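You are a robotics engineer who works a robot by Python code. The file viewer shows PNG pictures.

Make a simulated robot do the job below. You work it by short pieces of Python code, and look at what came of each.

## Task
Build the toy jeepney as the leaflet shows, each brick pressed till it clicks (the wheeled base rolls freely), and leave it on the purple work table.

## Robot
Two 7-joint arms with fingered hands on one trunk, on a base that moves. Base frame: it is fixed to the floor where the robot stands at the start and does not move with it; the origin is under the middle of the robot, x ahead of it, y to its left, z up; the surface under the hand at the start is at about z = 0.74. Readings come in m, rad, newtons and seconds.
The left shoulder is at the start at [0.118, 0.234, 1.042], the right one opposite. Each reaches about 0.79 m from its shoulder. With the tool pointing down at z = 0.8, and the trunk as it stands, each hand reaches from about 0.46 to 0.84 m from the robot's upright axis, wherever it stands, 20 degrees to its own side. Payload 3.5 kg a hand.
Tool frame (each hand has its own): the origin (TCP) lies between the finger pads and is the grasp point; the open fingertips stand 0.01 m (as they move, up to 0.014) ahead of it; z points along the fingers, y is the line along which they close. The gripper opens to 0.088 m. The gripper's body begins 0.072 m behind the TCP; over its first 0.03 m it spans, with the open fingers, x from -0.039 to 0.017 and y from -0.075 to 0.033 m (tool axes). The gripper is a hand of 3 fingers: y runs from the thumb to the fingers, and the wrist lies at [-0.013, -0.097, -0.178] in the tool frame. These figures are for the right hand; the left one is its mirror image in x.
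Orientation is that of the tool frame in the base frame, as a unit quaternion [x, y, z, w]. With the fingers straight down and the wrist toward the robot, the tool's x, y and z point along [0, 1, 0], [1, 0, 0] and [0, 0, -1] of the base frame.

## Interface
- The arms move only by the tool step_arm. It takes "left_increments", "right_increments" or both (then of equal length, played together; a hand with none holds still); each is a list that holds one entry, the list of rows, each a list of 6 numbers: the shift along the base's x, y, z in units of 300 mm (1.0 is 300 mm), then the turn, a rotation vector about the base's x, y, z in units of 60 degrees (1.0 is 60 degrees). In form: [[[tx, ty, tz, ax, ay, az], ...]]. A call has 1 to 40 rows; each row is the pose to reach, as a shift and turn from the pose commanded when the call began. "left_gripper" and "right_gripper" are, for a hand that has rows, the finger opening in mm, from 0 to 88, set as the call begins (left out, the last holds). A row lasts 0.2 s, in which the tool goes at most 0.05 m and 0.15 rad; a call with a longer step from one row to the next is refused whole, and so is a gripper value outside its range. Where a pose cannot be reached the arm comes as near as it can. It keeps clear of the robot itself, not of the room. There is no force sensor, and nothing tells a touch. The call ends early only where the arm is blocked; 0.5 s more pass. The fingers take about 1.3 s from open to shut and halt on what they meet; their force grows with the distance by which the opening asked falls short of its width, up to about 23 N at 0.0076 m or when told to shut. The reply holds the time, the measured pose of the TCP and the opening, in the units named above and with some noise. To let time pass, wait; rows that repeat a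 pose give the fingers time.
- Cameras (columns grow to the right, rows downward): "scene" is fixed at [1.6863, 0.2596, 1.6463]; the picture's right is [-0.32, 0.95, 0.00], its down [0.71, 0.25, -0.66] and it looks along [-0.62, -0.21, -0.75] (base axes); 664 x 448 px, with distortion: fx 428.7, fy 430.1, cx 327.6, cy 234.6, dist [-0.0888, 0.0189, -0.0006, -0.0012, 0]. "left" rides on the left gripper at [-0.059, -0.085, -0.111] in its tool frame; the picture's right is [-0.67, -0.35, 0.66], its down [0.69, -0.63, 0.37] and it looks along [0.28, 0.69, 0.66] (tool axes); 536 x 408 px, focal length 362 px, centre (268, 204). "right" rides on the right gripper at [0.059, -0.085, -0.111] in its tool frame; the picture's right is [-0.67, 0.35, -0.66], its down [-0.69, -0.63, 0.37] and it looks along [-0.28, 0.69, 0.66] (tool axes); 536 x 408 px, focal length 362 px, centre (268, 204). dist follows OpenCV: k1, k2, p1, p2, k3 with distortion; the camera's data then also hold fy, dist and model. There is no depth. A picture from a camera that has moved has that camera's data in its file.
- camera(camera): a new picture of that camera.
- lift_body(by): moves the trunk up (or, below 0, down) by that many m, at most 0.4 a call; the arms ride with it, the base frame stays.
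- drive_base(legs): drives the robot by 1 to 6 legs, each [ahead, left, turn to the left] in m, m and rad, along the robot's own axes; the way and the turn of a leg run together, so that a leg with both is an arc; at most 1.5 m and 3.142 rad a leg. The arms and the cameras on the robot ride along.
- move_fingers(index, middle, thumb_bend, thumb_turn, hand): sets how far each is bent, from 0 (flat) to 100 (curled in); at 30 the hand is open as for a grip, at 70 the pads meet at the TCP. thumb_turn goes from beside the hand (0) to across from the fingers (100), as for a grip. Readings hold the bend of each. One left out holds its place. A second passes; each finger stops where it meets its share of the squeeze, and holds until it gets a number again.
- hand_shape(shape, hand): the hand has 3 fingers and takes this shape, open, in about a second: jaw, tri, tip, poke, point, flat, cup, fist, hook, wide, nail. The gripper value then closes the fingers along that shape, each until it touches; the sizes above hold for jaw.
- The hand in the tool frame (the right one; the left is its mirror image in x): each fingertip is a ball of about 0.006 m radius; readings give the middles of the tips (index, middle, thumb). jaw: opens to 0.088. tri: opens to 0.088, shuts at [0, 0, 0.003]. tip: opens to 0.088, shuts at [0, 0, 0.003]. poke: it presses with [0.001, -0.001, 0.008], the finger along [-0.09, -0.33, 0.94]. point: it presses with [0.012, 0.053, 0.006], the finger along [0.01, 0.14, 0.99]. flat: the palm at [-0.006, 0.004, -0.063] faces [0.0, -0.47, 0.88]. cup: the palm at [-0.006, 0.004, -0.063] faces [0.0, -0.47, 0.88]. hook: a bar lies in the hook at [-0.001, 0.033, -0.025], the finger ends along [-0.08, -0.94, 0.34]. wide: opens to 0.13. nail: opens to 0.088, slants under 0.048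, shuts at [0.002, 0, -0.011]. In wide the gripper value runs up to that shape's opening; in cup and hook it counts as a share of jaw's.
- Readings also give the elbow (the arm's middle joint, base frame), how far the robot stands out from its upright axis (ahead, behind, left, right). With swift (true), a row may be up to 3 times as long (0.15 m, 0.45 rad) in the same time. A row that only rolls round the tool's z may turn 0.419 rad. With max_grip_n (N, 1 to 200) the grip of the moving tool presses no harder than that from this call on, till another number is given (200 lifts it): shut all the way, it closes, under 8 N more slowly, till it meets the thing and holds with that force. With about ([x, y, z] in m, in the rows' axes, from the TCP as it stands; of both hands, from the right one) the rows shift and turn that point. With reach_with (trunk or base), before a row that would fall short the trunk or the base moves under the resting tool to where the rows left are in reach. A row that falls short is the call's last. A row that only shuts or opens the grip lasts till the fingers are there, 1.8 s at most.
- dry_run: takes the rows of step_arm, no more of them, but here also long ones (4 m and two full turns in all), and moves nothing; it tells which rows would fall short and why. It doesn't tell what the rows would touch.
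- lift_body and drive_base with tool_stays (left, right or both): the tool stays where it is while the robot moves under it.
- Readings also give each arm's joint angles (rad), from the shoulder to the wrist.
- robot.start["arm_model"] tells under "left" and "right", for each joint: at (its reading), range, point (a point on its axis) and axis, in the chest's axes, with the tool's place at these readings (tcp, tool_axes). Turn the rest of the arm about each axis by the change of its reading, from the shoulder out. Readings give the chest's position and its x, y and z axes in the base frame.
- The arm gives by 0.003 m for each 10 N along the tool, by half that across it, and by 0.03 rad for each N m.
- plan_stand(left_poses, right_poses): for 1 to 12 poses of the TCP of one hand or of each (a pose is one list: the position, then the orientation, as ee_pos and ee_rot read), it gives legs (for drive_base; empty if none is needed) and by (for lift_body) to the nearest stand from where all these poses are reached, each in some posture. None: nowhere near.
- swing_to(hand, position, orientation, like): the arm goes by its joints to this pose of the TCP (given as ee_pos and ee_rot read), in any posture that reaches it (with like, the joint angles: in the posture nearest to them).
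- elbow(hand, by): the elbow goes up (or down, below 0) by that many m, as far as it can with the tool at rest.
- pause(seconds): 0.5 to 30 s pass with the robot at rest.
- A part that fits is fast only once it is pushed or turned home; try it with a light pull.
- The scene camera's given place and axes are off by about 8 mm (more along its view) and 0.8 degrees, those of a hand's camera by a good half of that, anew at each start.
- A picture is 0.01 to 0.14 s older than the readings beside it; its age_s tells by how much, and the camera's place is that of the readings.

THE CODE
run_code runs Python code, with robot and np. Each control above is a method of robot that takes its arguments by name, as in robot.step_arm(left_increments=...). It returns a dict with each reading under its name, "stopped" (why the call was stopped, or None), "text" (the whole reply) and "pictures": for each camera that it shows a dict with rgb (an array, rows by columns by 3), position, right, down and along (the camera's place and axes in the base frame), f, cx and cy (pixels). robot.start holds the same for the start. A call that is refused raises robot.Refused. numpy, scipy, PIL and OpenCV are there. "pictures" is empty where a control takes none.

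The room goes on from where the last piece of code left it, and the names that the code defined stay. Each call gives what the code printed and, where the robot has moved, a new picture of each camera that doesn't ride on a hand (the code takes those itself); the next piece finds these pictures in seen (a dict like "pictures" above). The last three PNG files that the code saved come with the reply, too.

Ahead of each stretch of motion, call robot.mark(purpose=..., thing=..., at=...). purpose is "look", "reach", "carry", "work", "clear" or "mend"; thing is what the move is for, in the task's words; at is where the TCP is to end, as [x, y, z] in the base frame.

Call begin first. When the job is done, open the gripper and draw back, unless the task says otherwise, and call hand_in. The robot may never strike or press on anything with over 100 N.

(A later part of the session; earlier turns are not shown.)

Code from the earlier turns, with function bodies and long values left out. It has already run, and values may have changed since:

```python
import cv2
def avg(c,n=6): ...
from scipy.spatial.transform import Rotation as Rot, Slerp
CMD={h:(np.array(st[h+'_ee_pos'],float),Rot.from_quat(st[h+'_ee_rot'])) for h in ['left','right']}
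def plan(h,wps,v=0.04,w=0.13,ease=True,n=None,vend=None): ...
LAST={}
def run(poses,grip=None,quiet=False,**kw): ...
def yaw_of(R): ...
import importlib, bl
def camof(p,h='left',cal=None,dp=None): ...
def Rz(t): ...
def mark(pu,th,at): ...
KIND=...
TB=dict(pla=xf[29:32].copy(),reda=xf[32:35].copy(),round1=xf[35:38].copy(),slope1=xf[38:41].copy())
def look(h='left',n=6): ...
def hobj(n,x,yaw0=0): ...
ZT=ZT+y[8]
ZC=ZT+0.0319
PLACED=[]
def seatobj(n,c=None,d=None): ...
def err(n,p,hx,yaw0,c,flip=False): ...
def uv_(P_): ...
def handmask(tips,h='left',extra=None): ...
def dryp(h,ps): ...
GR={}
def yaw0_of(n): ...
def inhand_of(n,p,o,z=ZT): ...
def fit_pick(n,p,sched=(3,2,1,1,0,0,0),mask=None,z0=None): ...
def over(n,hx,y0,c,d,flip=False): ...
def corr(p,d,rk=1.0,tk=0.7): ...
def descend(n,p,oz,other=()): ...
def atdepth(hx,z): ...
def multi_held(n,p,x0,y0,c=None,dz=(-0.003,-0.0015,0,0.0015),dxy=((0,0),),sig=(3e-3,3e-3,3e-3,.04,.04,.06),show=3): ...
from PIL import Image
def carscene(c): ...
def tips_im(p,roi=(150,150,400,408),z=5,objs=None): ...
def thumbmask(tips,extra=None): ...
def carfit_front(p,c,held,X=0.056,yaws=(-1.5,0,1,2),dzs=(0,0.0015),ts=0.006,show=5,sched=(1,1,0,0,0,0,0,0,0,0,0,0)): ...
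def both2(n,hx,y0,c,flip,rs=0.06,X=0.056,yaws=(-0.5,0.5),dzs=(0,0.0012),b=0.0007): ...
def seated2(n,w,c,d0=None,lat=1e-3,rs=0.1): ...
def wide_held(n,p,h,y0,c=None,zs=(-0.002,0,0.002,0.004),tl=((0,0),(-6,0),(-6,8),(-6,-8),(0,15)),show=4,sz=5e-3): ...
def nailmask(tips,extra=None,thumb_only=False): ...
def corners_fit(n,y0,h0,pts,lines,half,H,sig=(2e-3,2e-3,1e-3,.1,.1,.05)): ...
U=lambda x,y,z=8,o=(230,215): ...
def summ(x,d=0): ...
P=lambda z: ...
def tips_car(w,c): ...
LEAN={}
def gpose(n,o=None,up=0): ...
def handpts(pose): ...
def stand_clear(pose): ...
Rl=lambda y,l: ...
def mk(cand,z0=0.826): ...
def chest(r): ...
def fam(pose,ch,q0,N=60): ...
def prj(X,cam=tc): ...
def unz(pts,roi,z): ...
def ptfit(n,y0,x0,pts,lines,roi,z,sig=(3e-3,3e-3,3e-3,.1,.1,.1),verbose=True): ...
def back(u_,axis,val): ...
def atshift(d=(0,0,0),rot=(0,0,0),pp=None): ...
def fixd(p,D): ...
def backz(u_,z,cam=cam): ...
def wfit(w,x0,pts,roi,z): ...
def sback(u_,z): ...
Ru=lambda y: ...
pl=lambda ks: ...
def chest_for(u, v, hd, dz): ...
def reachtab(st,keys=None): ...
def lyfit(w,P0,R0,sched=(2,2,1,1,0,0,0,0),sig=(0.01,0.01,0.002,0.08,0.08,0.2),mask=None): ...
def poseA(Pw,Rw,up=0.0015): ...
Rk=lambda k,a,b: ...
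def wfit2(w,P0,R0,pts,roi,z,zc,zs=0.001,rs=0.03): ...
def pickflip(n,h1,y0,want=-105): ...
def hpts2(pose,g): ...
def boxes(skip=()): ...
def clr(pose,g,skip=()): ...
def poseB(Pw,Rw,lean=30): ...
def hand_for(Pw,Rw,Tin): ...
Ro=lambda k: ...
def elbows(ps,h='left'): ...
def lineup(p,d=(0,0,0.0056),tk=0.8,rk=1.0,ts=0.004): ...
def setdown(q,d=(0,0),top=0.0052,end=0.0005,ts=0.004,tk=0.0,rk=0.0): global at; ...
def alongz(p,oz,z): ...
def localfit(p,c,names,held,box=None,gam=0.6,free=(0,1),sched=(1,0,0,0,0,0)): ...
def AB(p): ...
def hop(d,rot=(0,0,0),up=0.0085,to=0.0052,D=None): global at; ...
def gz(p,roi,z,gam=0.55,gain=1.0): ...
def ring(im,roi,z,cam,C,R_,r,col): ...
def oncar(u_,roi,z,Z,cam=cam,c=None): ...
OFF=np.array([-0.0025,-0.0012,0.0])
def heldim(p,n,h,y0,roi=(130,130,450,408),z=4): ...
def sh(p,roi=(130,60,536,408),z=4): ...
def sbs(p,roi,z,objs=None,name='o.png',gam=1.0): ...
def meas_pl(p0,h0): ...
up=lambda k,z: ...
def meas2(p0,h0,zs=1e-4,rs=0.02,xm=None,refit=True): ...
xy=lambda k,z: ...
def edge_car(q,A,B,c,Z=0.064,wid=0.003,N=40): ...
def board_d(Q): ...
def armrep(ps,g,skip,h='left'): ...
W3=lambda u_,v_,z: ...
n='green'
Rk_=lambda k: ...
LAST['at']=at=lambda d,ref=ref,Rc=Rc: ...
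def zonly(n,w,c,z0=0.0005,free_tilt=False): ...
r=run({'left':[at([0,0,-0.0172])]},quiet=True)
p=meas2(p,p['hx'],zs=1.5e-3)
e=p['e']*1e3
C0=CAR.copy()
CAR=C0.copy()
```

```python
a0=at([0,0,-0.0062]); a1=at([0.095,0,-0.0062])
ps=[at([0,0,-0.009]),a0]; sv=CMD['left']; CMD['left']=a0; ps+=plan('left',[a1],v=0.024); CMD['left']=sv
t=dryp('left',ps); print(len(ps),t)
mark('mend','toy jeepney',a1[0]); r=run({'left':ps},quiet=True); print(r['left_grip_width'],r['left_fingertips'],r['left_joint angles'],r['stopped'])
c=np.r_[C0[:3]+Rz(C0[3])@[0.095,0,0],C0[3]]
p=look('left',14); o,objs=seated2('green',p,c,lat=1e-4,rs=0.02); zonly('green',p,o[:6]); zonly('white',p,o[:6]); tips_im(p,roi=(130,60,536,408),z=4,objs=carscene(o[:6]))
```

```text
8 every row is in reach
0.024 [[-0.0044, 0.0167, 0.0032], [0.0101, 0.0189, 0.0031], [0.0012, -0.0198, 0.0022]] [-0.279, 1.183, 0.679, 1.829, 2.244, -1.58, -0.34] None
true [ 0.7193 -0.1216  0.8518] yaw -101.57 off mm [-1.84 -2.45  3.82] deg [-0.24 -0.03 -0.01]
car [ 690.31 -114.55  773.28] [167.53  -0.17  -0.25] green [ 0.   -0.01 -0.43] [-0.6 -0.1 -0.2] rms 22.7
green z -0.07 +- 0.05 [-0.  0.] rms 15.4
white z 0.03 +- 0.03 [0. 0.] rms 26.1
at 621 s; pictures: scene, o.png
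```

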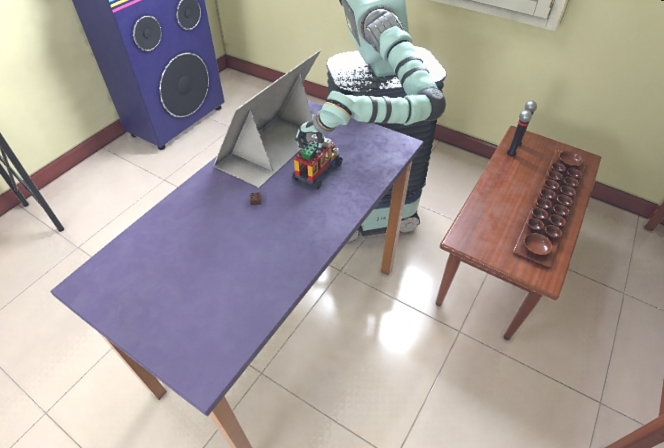

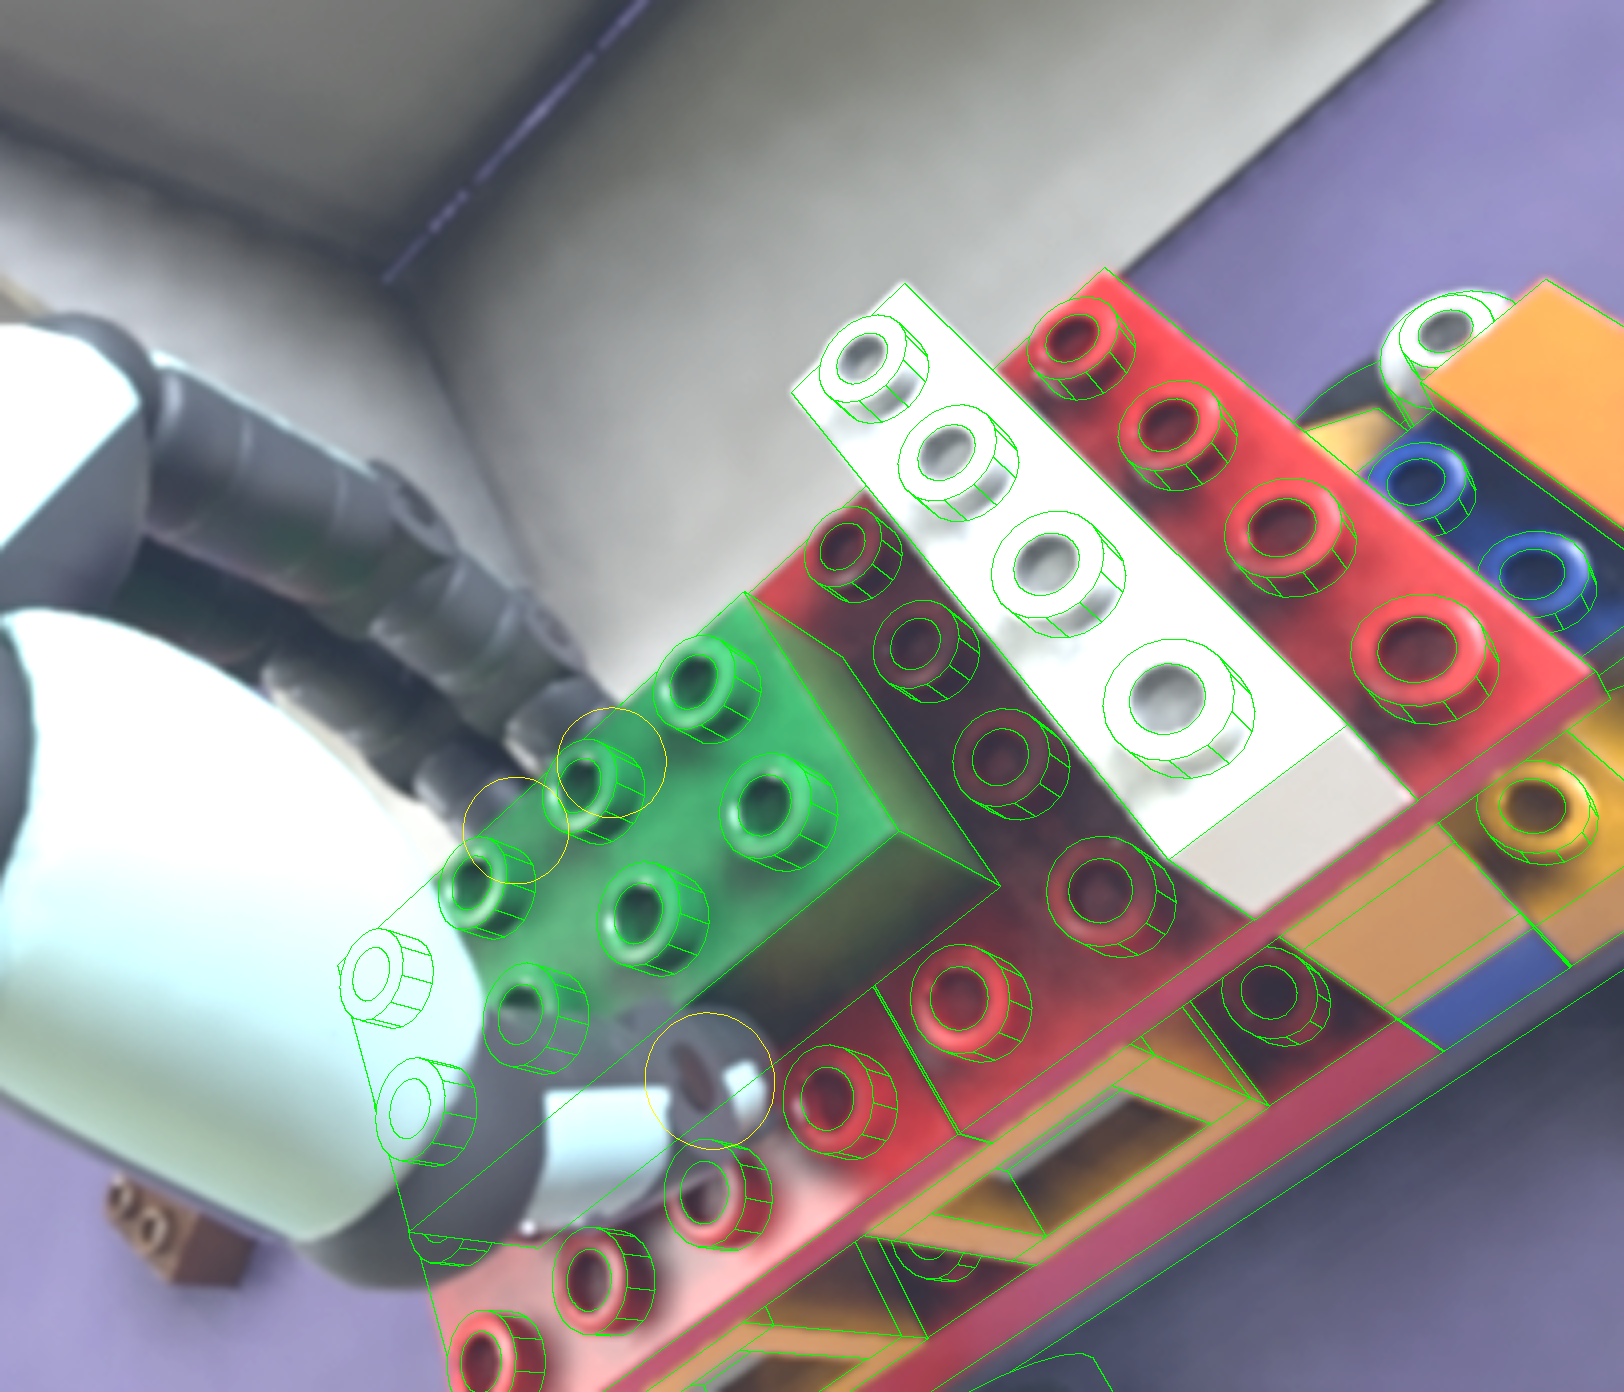

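```python
CAR=o[:4].copy(); CAR[2]=ZC; GR['brown']=(-0.0012,0,0.0165,-90); LEAN['brown']=0
c0=CMD['left']; n='brown'; gp=gpose(n,up=0.04); gp=(gp[0]-OFF,gp[1]); rv=(gp[1]*c0[1].inv()).as_rotvec(); Rk_=lambda k: Rot.from_rotvec(rv*k)*c0[1]; xy=lambda k,z: np.r_[(c0[0]*(1-k)+gp[0]*k)[:2],z]
up=lambda z:(c0[0]+[0,0,z],c0[1])
CMD['left']=up(0.032); tail=plan('left',[(xy(0.2,0.892),Rk_(0.2)),(xy(0.55,0.882),Rk_(0.6)),(xy(0.9,0.842),Rk_(0.95)),gp],v=0.04,w=0.145); CMD['left']=c0
ps=[up(0.0026),up(0.005),up(0.016),up(0.032)]+tail
t=dryp('left',ps); print(len(ps),t); armrep(ps,48,('brown',))
```

```text
12 every row is in reach
[0.729 0.06  0.851] -102 hand 0pla stand 0.117 forearm 0.205 elbow [0.51 0.32 0.98] [-0.26  1.2   0.66  1.81  2.24 -1.58 -0.34]
[0.729 0.06  0.853] -102 hand 3pla stand 0.116 forearm 0.205 elbow [0.51 0.32 0.98] [-0.26  1.2   0.66  1.81  2.25 -1.58 -0.34]
[0.729 0.06  0.864] -102 hand 5green stand 0.110 forearm 0.207 elbow [0.51 0.32 0.98] [-0.27  1.22  0.69  1.81  2.27 -1.59 -0.32]
[0.729 0.06  0.88 ] -102 hand 15green stand 0.102 forearm 0.210 elbow [0.51 0.33 0.99] [-0.29  1.25  0.72  1.81  2.31 -1.61 -0.3 ]
[0.744 0.053 0.887] -99 hand 19green stand 0.092 forearm 0.205 elbow [0.52 0.32 1.  ] [-0.25  1.29  0.69  1.77  2.29 -1.58 -0.26]
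[0.778 0.038 0.892] -92 hand 24green stand 0.075 forearm 0.191 elbow [0.54 0.3  1.01] [-0.15  1.36  0.59  1.68  2.22 -1.49 -0.2 ]
[0.811 0.022 0.886] -84 hand 39green stand 0.065 forearm 0.173 elbow [0.56 0.29 1.02] [-0.02  1.42  0.43  1.59  2.13 -1.38 -0.13]
[0.844 0.008 0.877] -78 hand 55pla stand 0.057 forearm 0.152 elbow [0.58 0.27 1.02] [ 0.15  1.45  0.22  1.49  2.05 -1.29 -0.07]
[ 0.874 -0.006  0.86 ] -72 hand 74pla stand 0.061 forearm 0.132 elbow [0.6  0.24 1.02] [ 0.34  1.42  0.03  1.38  1.96 -1.24 -0.03]
[ 0.898 -0.017  0.834] -67 hand 73green stand 0.077 forearm 0.113 elbow [0.61 0.22 1.  ] [ 0.48  1.35 -0.09  1.28  1.84 -1.2   0.01]
[ 0.908 -0.022  0.809] -66 hand 59green stand 0.090 forearm 0.108 elbow [0.61 0.21 0.98] [ 0.53  1.29 -0.13  1.2   1.79 -1.17 -0.03]
[ 0.911 -0.023  0.796] -66 hand 47table stand 0.097 forearm 0.109 elbow [0.61 0.2  0.98] [ 0.54  1.26 -0.14  1.17  1.76 -1.15 -0.05]
at 621 s; pictures: scene
```

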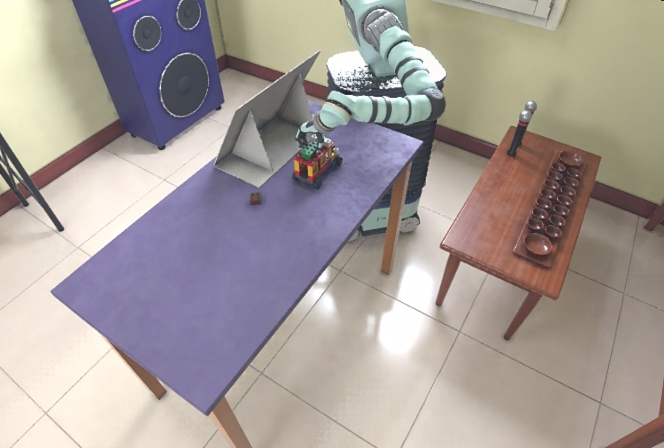

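```python
thing='brown luggage brick'; mark('reach',thing,gpose(n)[0]); r=run({'left':ps},{'left':48},quiet=True); LAST['thing']=thing
print(r['left_joint angles'],uv_(np.array(r['left_elbow'])),r['stopped'],r['left_grip_width'])
p=look('left',10); o,oz,v=fit_pick(n,p,z0=ZT+p['off'][2]); tips_im(p,roi=(0,0,536,408),z=3,objs=carscene(np.r_[CAR,0,0])+[(n,KIND[n],np.r_[oz[:2],oz[3]],Rz(oz[2]))])
s=avg('scene',8); Image.fromarray(s['rgb'][110:230,230:380]).resize((1200,960),Image.LANCZOS).save('s.png')
```

```text
[0.511, 1.262, -0.098, 1.21, 1.756, -1.166, -0.023] [0.6085 0.2052 0.9783] None 0.0477
true [ 0.8772 -0.2471  0.7956] yaw -66.03 off mm [-0.73 -2.07 -0.53] deg [ 0.12  0.19 -0.09]
brown moved mm [ 0.5 -1. ] yaw 22.9 rms 12.8 | free z -0.77 +- 0.54 rms 12.8
at 624 s; pictures: scene, o.png, s.png
```

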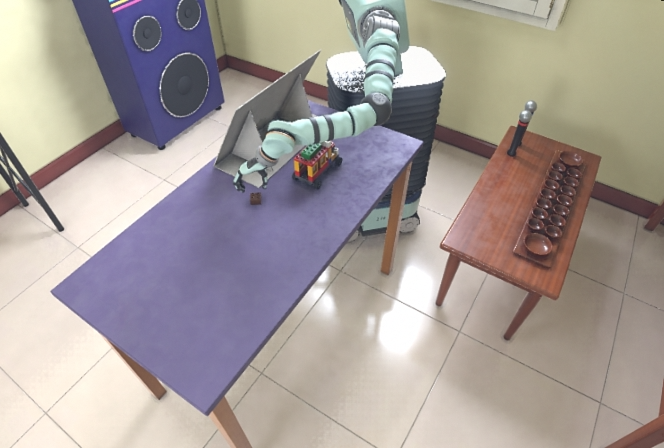

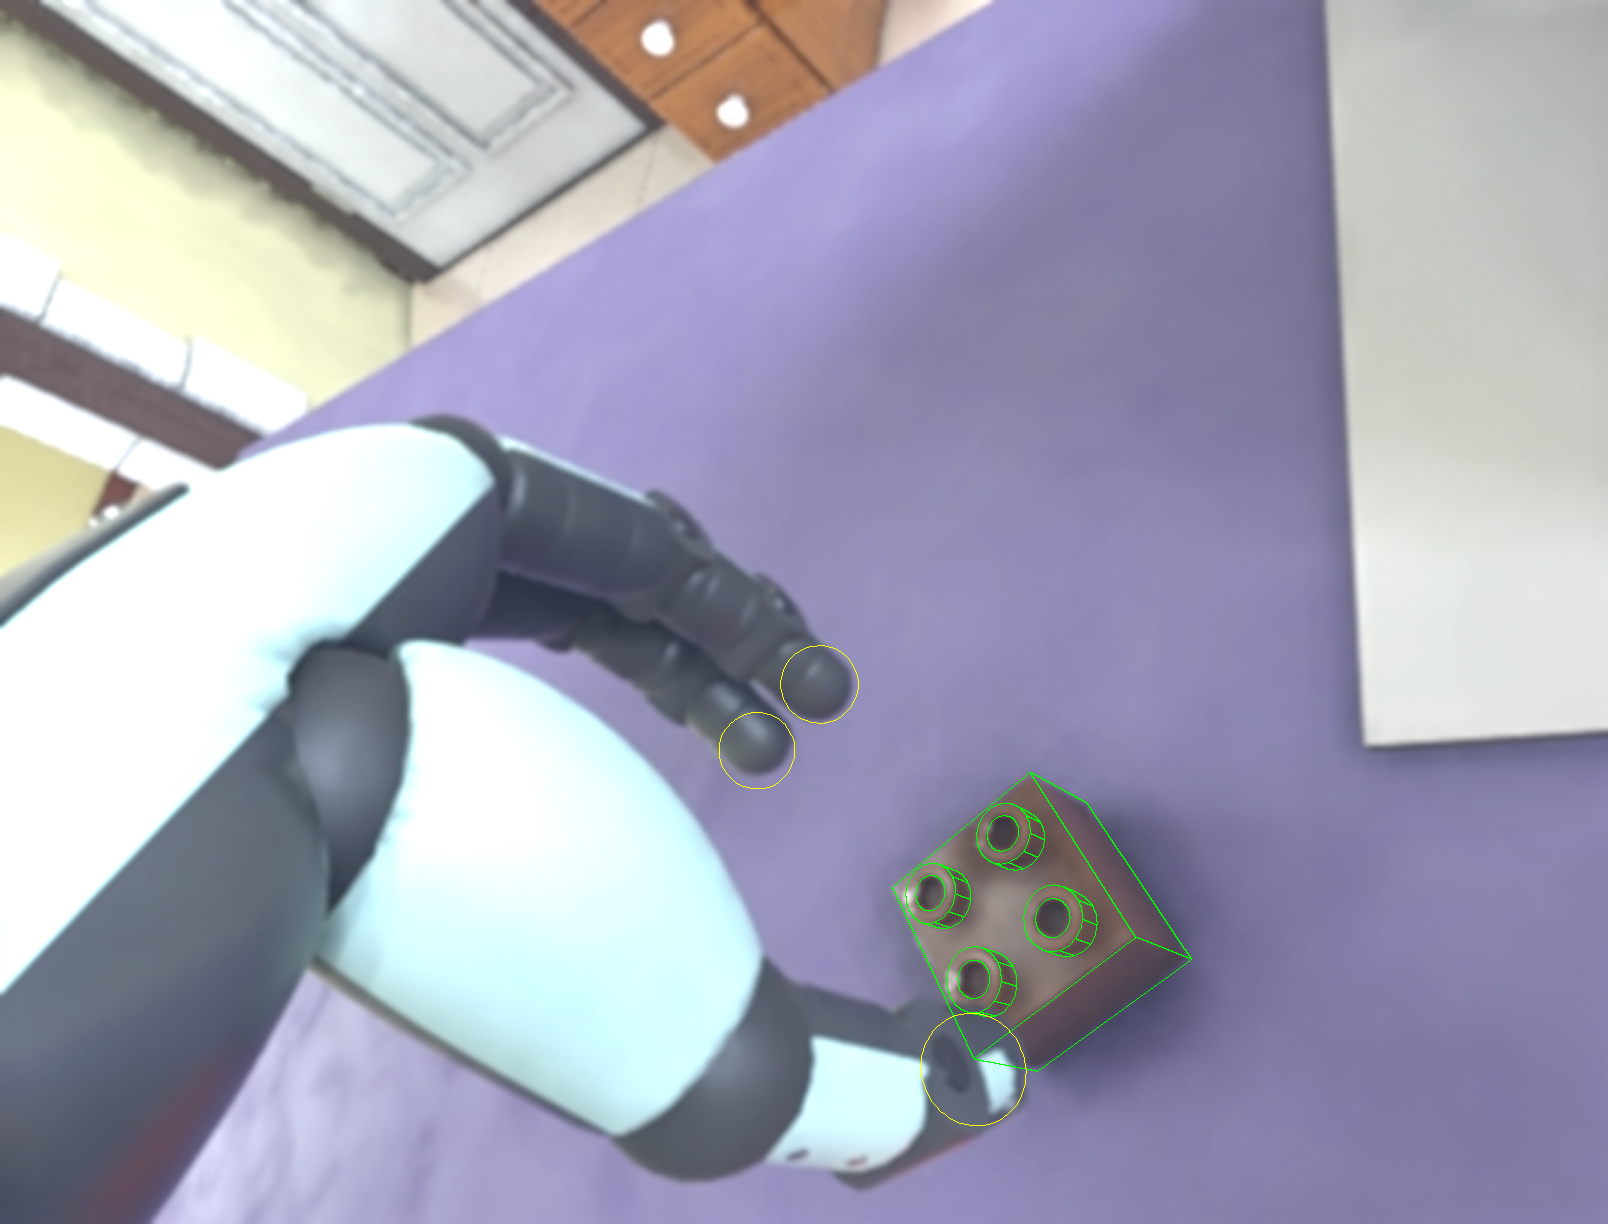

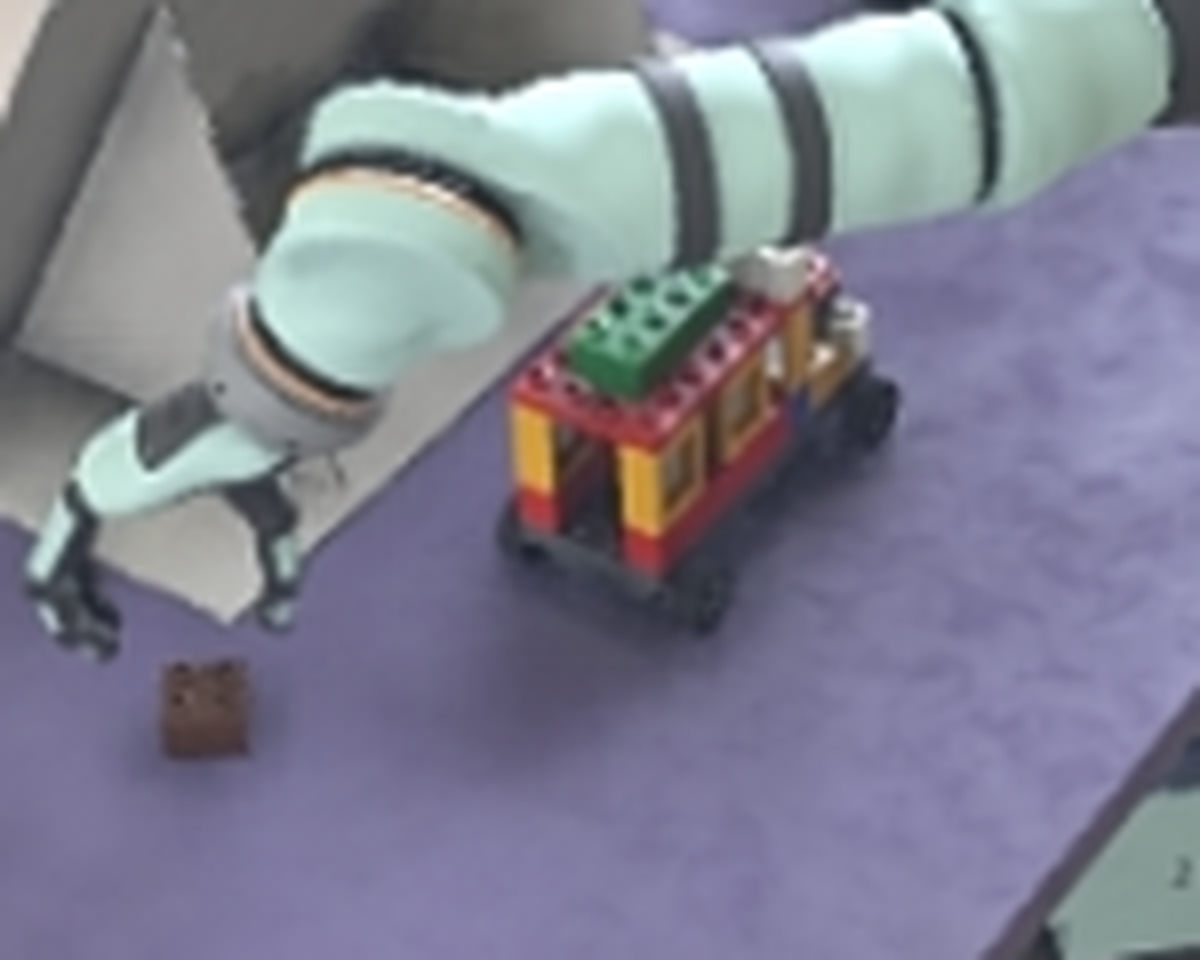

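```python
p,hx,oz,v=descend(n,p,oz); tips_im(p,roi=(130,130,450,408),z=3,objs=[(n,KIND[n],np.r_[oz[:2],oz[3]],Rz(oz[2]))])
```

```text
true [ 0.8737 -0.2454  0.7556] yaw -66.95 off mm [-3.06 -0.22 -0.23] deg [-0.26  0.27  0.04]
brown moved mm [-1.5  0.4] yaw 23.0 rms 9.8 | free z -0.23 +- 0.49 rms 9.8
in hand [ 1.49  1.56 16.25] [0.2 0.3 0. ] reading z 16.0 cmd z 16.3
at 625 s; pictures: scene, o.png
```

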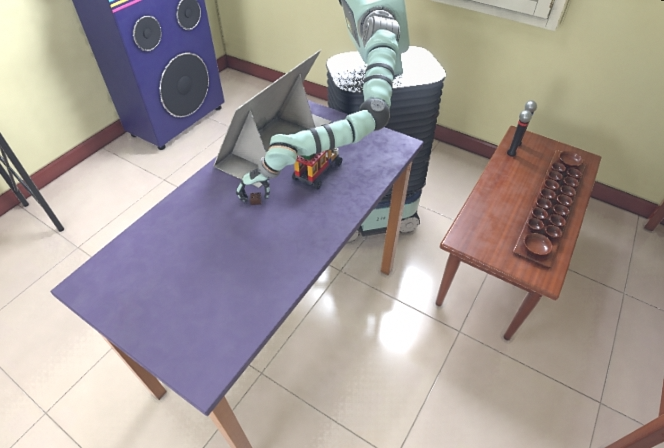

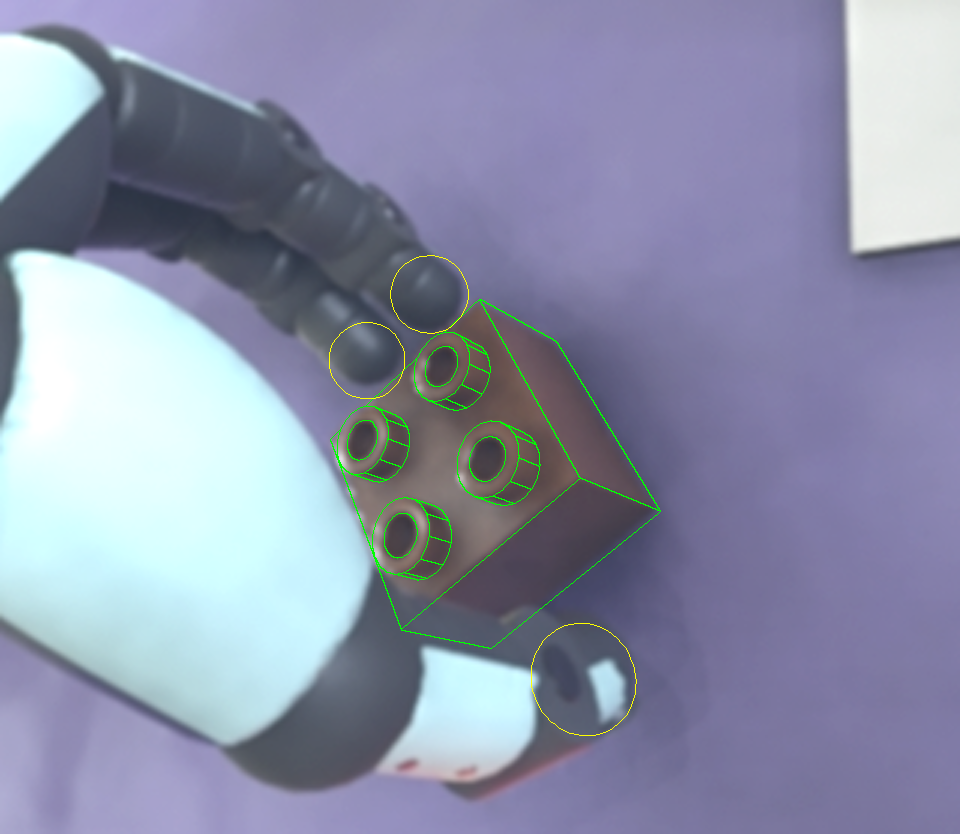

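```python
c0=CMD['left']; sh_=p['R'].apply([0.0003,0.0018,0]); sh_[2]=-0.0008
r=run({'left':[(c0[0]+sh_,c0[1])]*3},{'left':0},quiet=True,max_grip_n=18); print(r['left_grip_width'],r['left_fingertips'])
p=look('left',12); y0=yaw0_of(n); h1,_=multi_held(n,p,hx+[-0.0003,-0.0018,-0.0008,0,0,0],y0,dz=(-0.001,0.001))
o,oz,v=fit_pick(n,p,z0=ZT+p['off'][2]); hl=inhand_of(n,p,oz,oz[3]); print('level fit',(hl[:3]*1e3).round(2))
flip=pickflip(n,h1,y0,-103); c0=CMD['left']; g=over(n,h1,y0,CAR,(0,0,0.011),flip); g=(g[0]-OFF,g[1]); print(flip,g[0],uv_(g[0]),yaw_of(g[1]))
rv=(g[1]*c0[1].inv()).as_rotvec(); Rk_=lambda k: Rot.from_rotvec(rv*k)*c0[1]; xy=lambda k,z: np.r_[(c0[0]*(1-k)+g[0]*k)[:2],z]
ps=plan('left',[(xy(0,0.782),None),(xy(0.08,0.835),Rk_(0.2)),(xy(0.32,0.881),Rk_(0.55)),(xy(0.66,0.897),Rk_(0.85)),(xy(0.96,0.895),g[1]),g],v=0.038,w=0.145)
t=dryp('left',ps); print(len(ps),t); armrep(ps,32,(n,)); Rc=Rz(CAR[3])
for q_ in ps:
    o_=hobj(n,h1,y0); C_=np.array([[a,b,0] for a in(-.016,.016) for b in(-.016,.016)])@o_[3].T+o_[2]; W_=(q_[0]+OFF+q_[1].apply(C_)-CAR[:3])@Rc
    print((W_.min(0)*1e3).round(0),(W_.max(0)*1e3).round(0))
```

```text
0.0294 [[-0.0047, 0.0193, 0.0036], [0.0089, 0.02, 0.0038], [0.0001, -0.023, 0.003]]
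true [ 0.8759 -0.2465  0.7553] yaw -66.83 off mm [-1.87  0.26  0.25] deg [-0.22  0.19  0.16]
  rms 10.4 [ 1.59 -0.48 15.91] [0.5 0.9 0.6]
  rms 10.4 [ 1.69 -0.32 16.11] [0.5 0.8 0.6]
brown moved mm [-0.5  1.4] yaw 22.7 rms 9.4 | free z -0.96 +- 0.5 rms 9.5
level fit [ 1.75  0.14 16.66]
True [ 0.7227 -0.1203  0.8817] [0.7303 0.0596 0.8817] -101.89259106098612
10 every row is in reach
[ 0.912 -0.025  0.772] -67 hand 23table stand 0.105 forearm 0.114 elbow [0.61 0.19 0.96] [ 0.54  1.2  -0.11  1.13  1.73 -1.14 -0.11]
[ 0.908 -0.023  0.806] -70 hand 56green stand 0.089 forearm 0.111 elbow [0.61 0.2  0.98] [ 0.54  1.25 -0.09  1.17  1.82 -1.22 -0.12]
[ 0.896 -0.018  0.838] -75 hand 74green stand 0.071 forearm 0.119 elbow [0.61 0.21 0.99] [ 0.5   1.32 -0.04  1.23  1.93 -1.3  -0.14]
[ 0.876 -0.008  0.865] -81 hand 85pla stand 0.053 forearm 0.136 elbow [0.6  0.23 1.01] [ 0.42  1.38  0.04  1.29  2.06 -1.37 -0.19]
[0.85  0.004 0.883] -87 hand 69pla stand 0.050 forearm 0.155 elbow [0.59 0.25 1.02] [ 0.28  1.43  0.16  1.38  2.19 -1.42 -0.25]
[0.82  0.018 0.893] -92 hand 55green stand 0.057 forearm 0.173 elbow [0.58 0.27 1.03] [ 0.09  1.46  0.32  1.48  2.28 -1.45 -0.3 ]
[0.789 0.032 0.897] -97 hand 35green stand 0.069 forearm 0.188 elbow [0.56 0.29 1.03] [-0.09  1.43  0.5   1.58  2.34 -1.5  -0.33]
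[0.757 0.047 0.896] -100 hand 27green stand 0.082 forearm 0.202 elbow [0.54 0.31 1.02] [-0.24  1.37  0.65  1.7   2.35 -1.54 -0.32]
[0.735 0.058 0.893] -102 hand 24green stand 0.094 forearm 0.210 elbow [0.52 0.32 1.01] [-0.32  1.31  0.73  1.78  2.36 -1.58 -0.33]
[0.73  0.06  0.882] -102 hand 13green stand 0.101 forearm 0.210 elbow [0.52 0.33 1.01] [-0.32  1.28  0.72  1.8   2.34 -1.57 -0.34]
[-233.   67.  -15.] [-188.  111.  -15.]
[-229.   65.   19.] [-185.  109.   19.]
[-216.   60.   50.] [-173.  103.   51.]
[-196.   51.   77.] [-155.   92.   77.]
[-169.   39.   95.] [-130.   78.   96.]
[-139.   26.  106.] [-102.   63.  106.]
[-107.   11.  109.] [-72.  46. 110.]
[-75.  -3. 109.] [-42.  30. 109.]
[-52. -14. 105.] [-20.  18. 105.]
[-48. -16.  94.] [-16.  16.  94.]
at 626 s; pictures: scene
```

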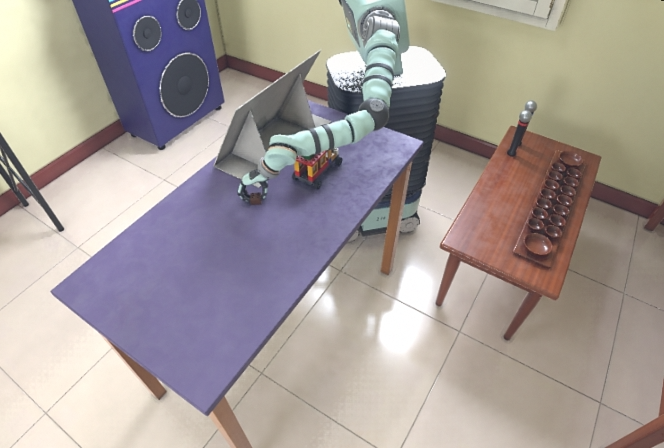

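```python
mark('carry',thing,g[0]); r=run({'left':ps},quiet=True); print(r['left_grip_width'],r['left_fingertips'],r['left_joint angles'],r['stopped'])
p=meas2(dict(car=CAR),h1,zs=1.5e-3,rs=0.05); sh(p,roi=(130,60,536,408),z=4)
```

```text
0.0254 [[-0.004, 0.0182, 0.0033], [0.0088, 0.0179, 0.0031], [-0.0002, -0.0209, 0.0027]] [-0.319, 1.25, 0.78, 1.836, 2.346, -1.632, -0.283] None
true [ 0.7181 -0.1223  0.8831] yaw -101.98 off mm [-4.61 -1.95  1.41] deg [-0.04  0.1  -0.09]
held brown [ 1.96  0.09 16.36] deg [ 0.5  0.8 -0.7] sd [0.13 0.31 0.33] [0.4 0.3 0.3] rms 12.7
  car [ 689.19 -115.44  772.75] [167.61  -0.03  -0.31] rms 23.9
off seat (car axes) mm [ 1.17  0.66 10.9 ] deg [0.1 0.1 1.1]
at 628 s; pictures: scene, o.png
```

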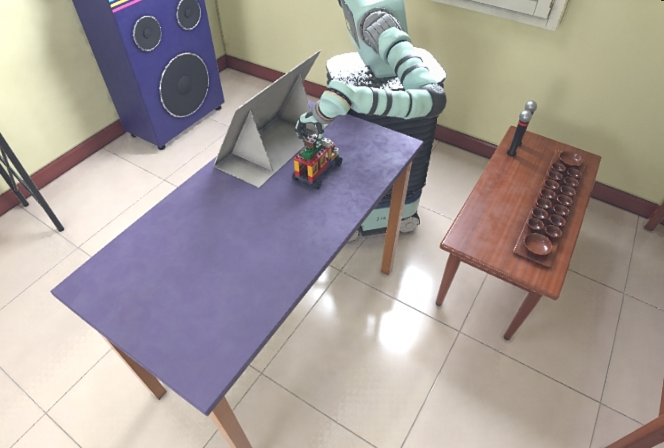

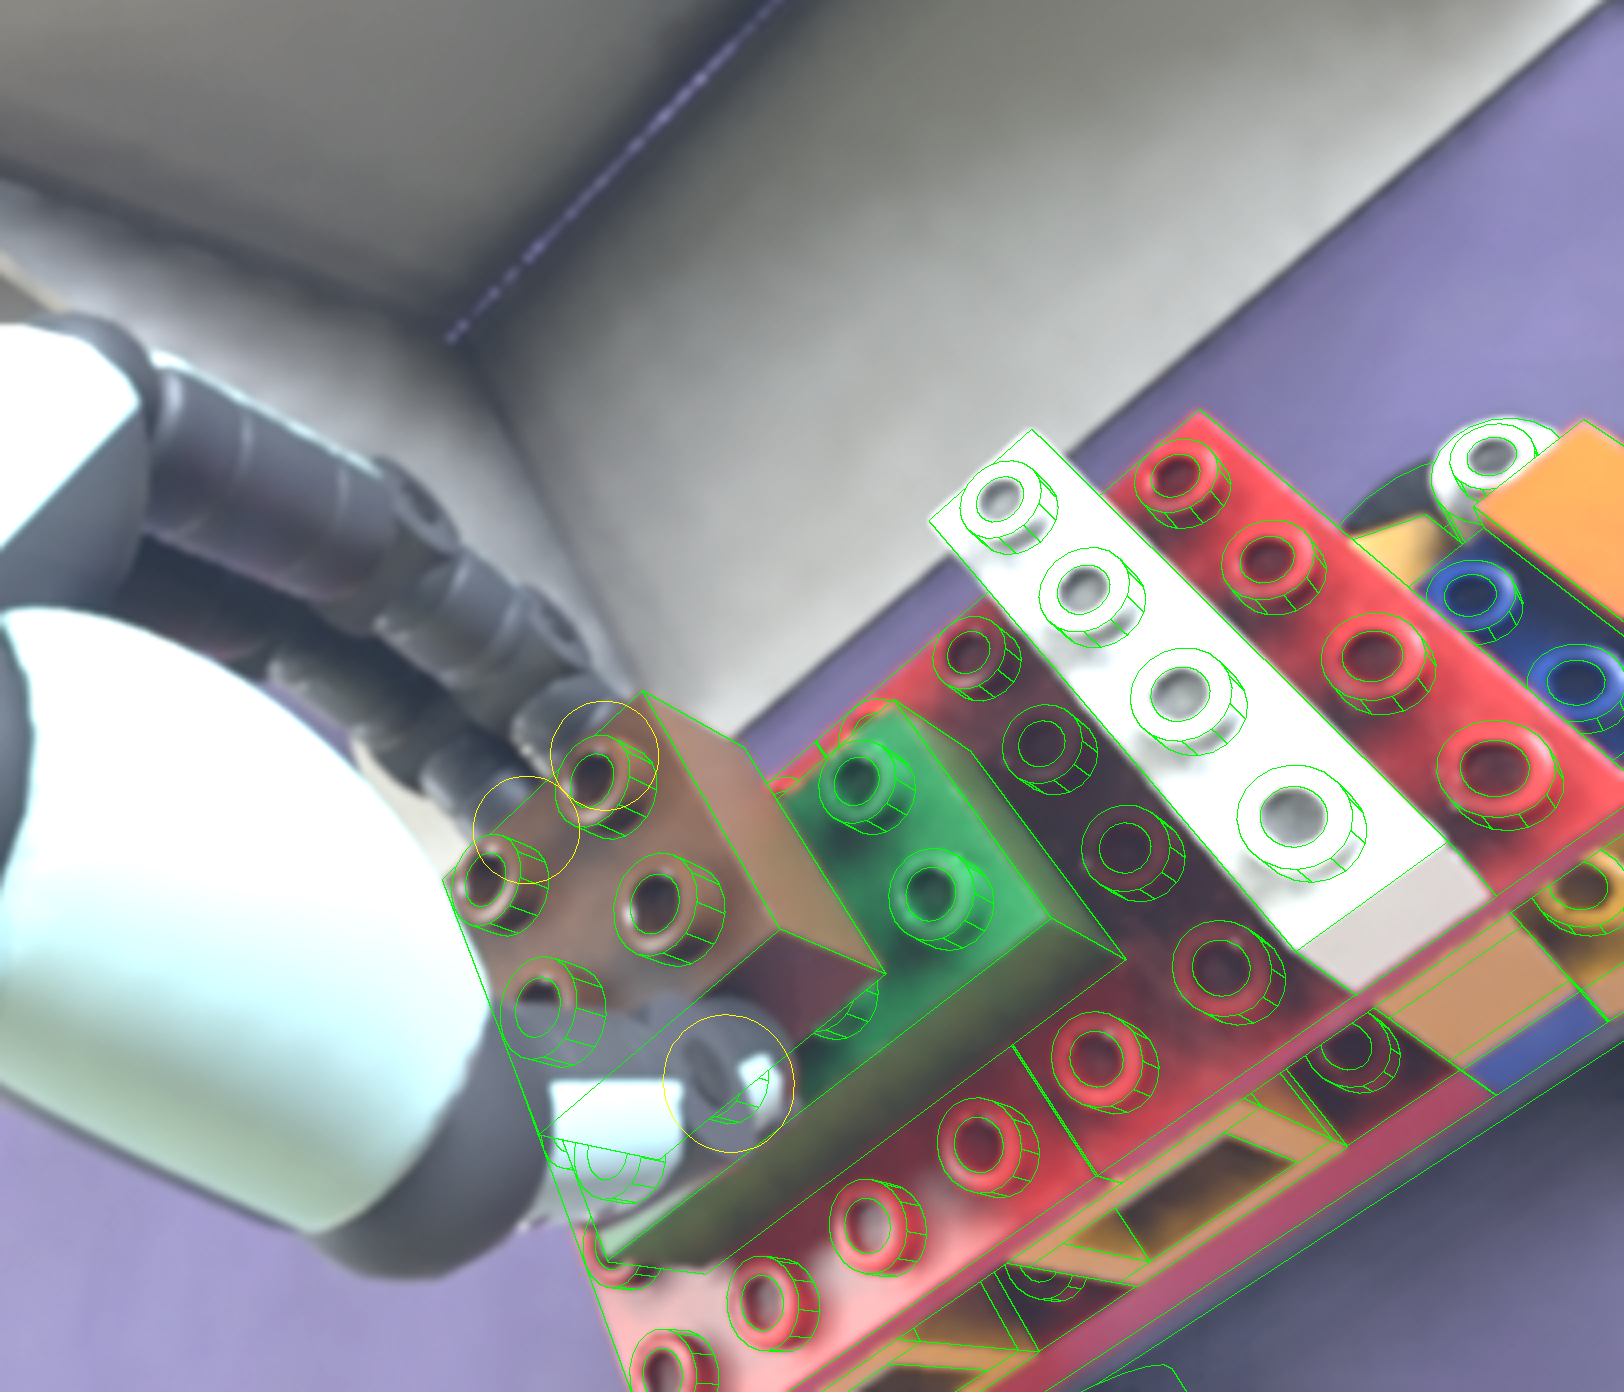

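```python
pq=dict(p); pq['xm']=[[(230,230),(295,228),(355,300),(330,325),(265,368),(235,340)]]; zonly('green',pq,p['car'],free_tilt=True)
HX=atdepth(p['hx'],0.0151); p['hx']=HX; p['e'],p['a']=err(n,p,HX,y0,p['car'],flip)
w2_=corr(p,(0,0,0.0056),tk=0.0,rk=0.7); r=run({'left':[(w2_[0]+[0,0,0.0025],w2_[1]),w2_]},quiet=True)
p=meas2(p,HX); sbs(p,(270,220,410,365),5,gam=0.8)
```

```text
green z 0.32 +- 0.24 [0.22 0.29] rms 22.3
off seat (car axes) mm [ 1.75 -0.11 12.16] deg [0.1 0.1 1.1]
true [ 0.7216 -0.1218  0.875 ] yaw -102.52 off mm [-2.74 -1.01 -0.06] deg [0.03 0.12 0.11]
held brown [ 1.6  -0.92 15.14] deg [ 0.9  1.3 -1.1] sd [0.11 0.17 0.1 ] [0.4 0.3 0.3] rms 13.2
  car [ 690.53 -114.71  771.45] [167.58  -0.05  -0.26] rms 24.1
off seat (car axes) mm [-0.81 -0.64  5.37] deg [-0.3  0.6  1. ]
at 629 s; pictures: scene, o.png
```

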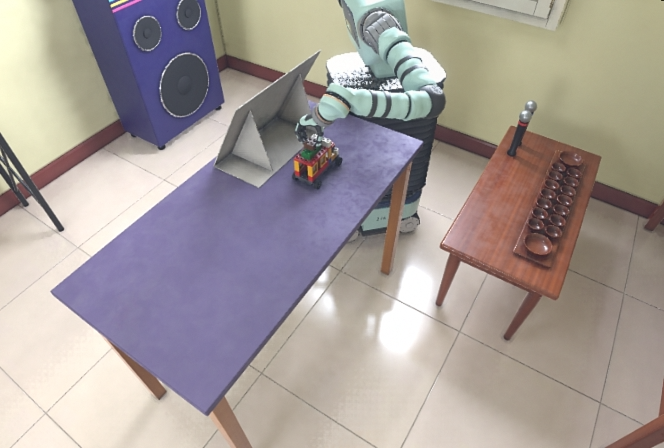

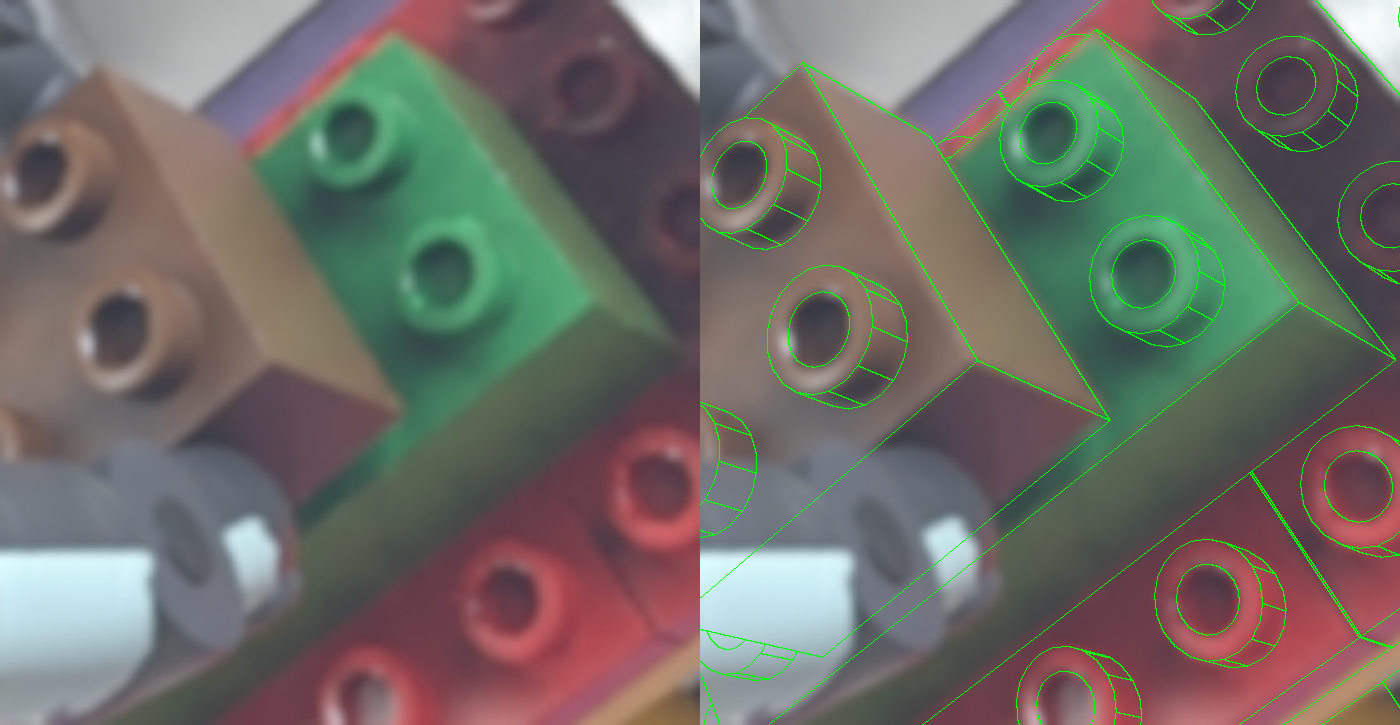

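```python
ref=corr(p,[-0.0002,-0.00015,0],tk=0.0,rk=0.6); Rc=Rz(p['car'][3]); LAST['at']=at=lambda d,ref=ref,Rc=Rc:(ref[0]+Rc@np.array(d),ref[1])
mark('work',thing,ref[0]); r=run({'left':[at([0,0,0.0052]),at([0,0,0.0035]),at([0,0,0.0011])]},quiet=True); print(r['left_grip_width'],r['left_fingertips'],r['stopped'])
p=meas2(p,p['hx']-[0,0,0.0003,0,0,0],zs=1e-4); print('hand-car',(p['pos'][2]-p['car'][2])*1e3); zonly(n,p,p['car'],z0=0.0035); sbs(p,(270,220,410,365),5,gam=0.8)
```

```text
0.0247 [[-0.004, 0.0182, 0.0033], [0.0085, 0.019, 0.0034], [0.0002, -0.0194, 0.0023]] None
true [ 0.7211 -0.1219  0.8727] yaw -103.30 off mm [-2.51 -0.84  1.86] deg [ 0.05  0.15 -0.08]
held brown [ 2.08 -0.54 14.87] deg [ 1.1  1.5 -1.1] sd [0.11 0.17 0.1 ] [0.4 0.3 0.3] rms 13.8
  car [ 690.73 -114.88  771.47] [167.59  -0.02  -0.21] rms 24.0
off seat (car axes) mm [-0.7  -0.04  3.23] deg [-0.6  0.7  0.2]
hand-car 101.21978628384743
brown z 3.65 +- 0.09 [ 0. -0.] rms 13.8
at 630 s; pictures: scene, o.png
```

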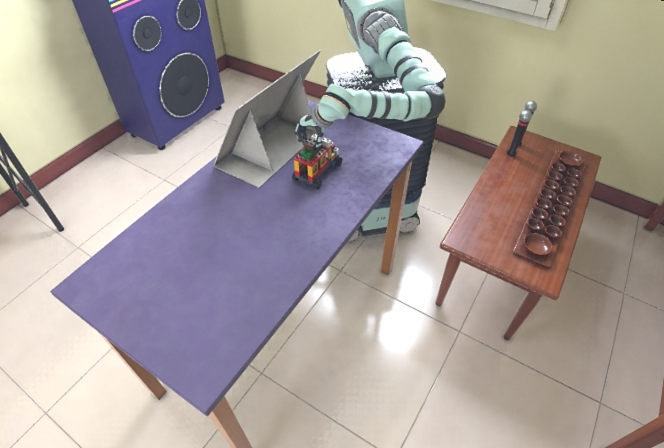

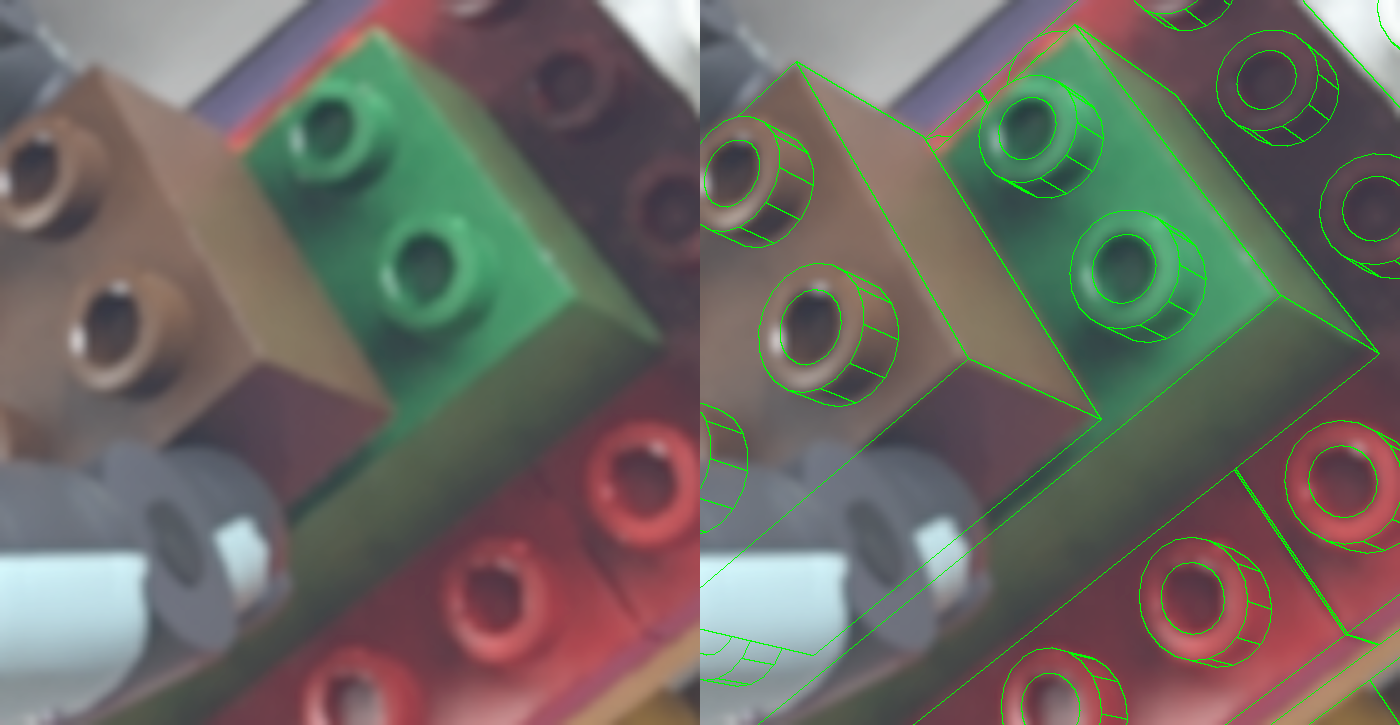

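```python
r=run({'left':[at([0,0,z]) for z in (-0.0025,-0.0062,-0.0092)]},quiet=True); print(r['left_grip_width'],r['left_fingertips'],r['stopped'])
p=meas2(p,p['hx']-[0,0,0.0012,0,0,0],zs=3e-4); print('hand-car',(p['pos'][2]-p['car'][2])*1e3); zonly(n,p,p['car'],z0=0.0005); zonly(n,p,p['car'],z0=0.0005,free_tilt=True); sbs(p,(265,220,405,365),5,gam=0.8,objs=carscene(p['car'])+[seatobj(n,p['car'])])
```

```text
0.0258 [[-0.0039, 0.0164, 0.0033], [0.0092, 0.0176, 0.0029], [-0.0005, -0.0209, 0.0023]] None
true [ 0.7199 -0.1227  0.8694] yaw -103.27 off mm [-3.71 -1.58  8.85] deg [-0.03 -0.08 -0.04]
held brown [ 2.38 -0.89 13.74] deg [ 1.2  2.1 -1.2] sd [0.16 0.28 0.25] [0.4 0.3 0.3] rms 13.9
  car [ 689.88 -115.13  772.91] [167.52  -0.04  -0.19] rms 24.8
off seat (car axes) mm [-0.9  0.1 -0.4] deg [-0.7  1.5  0.4]
hand-car 96.46660037119537
brown z 0.18 +- 0.11 [ 0. -0.] rms 14.2
brown z 0.35 +- 0.31 [ 0.32 -0.18] rms 14.2
at 631 s; pictures: scene, o.png
```

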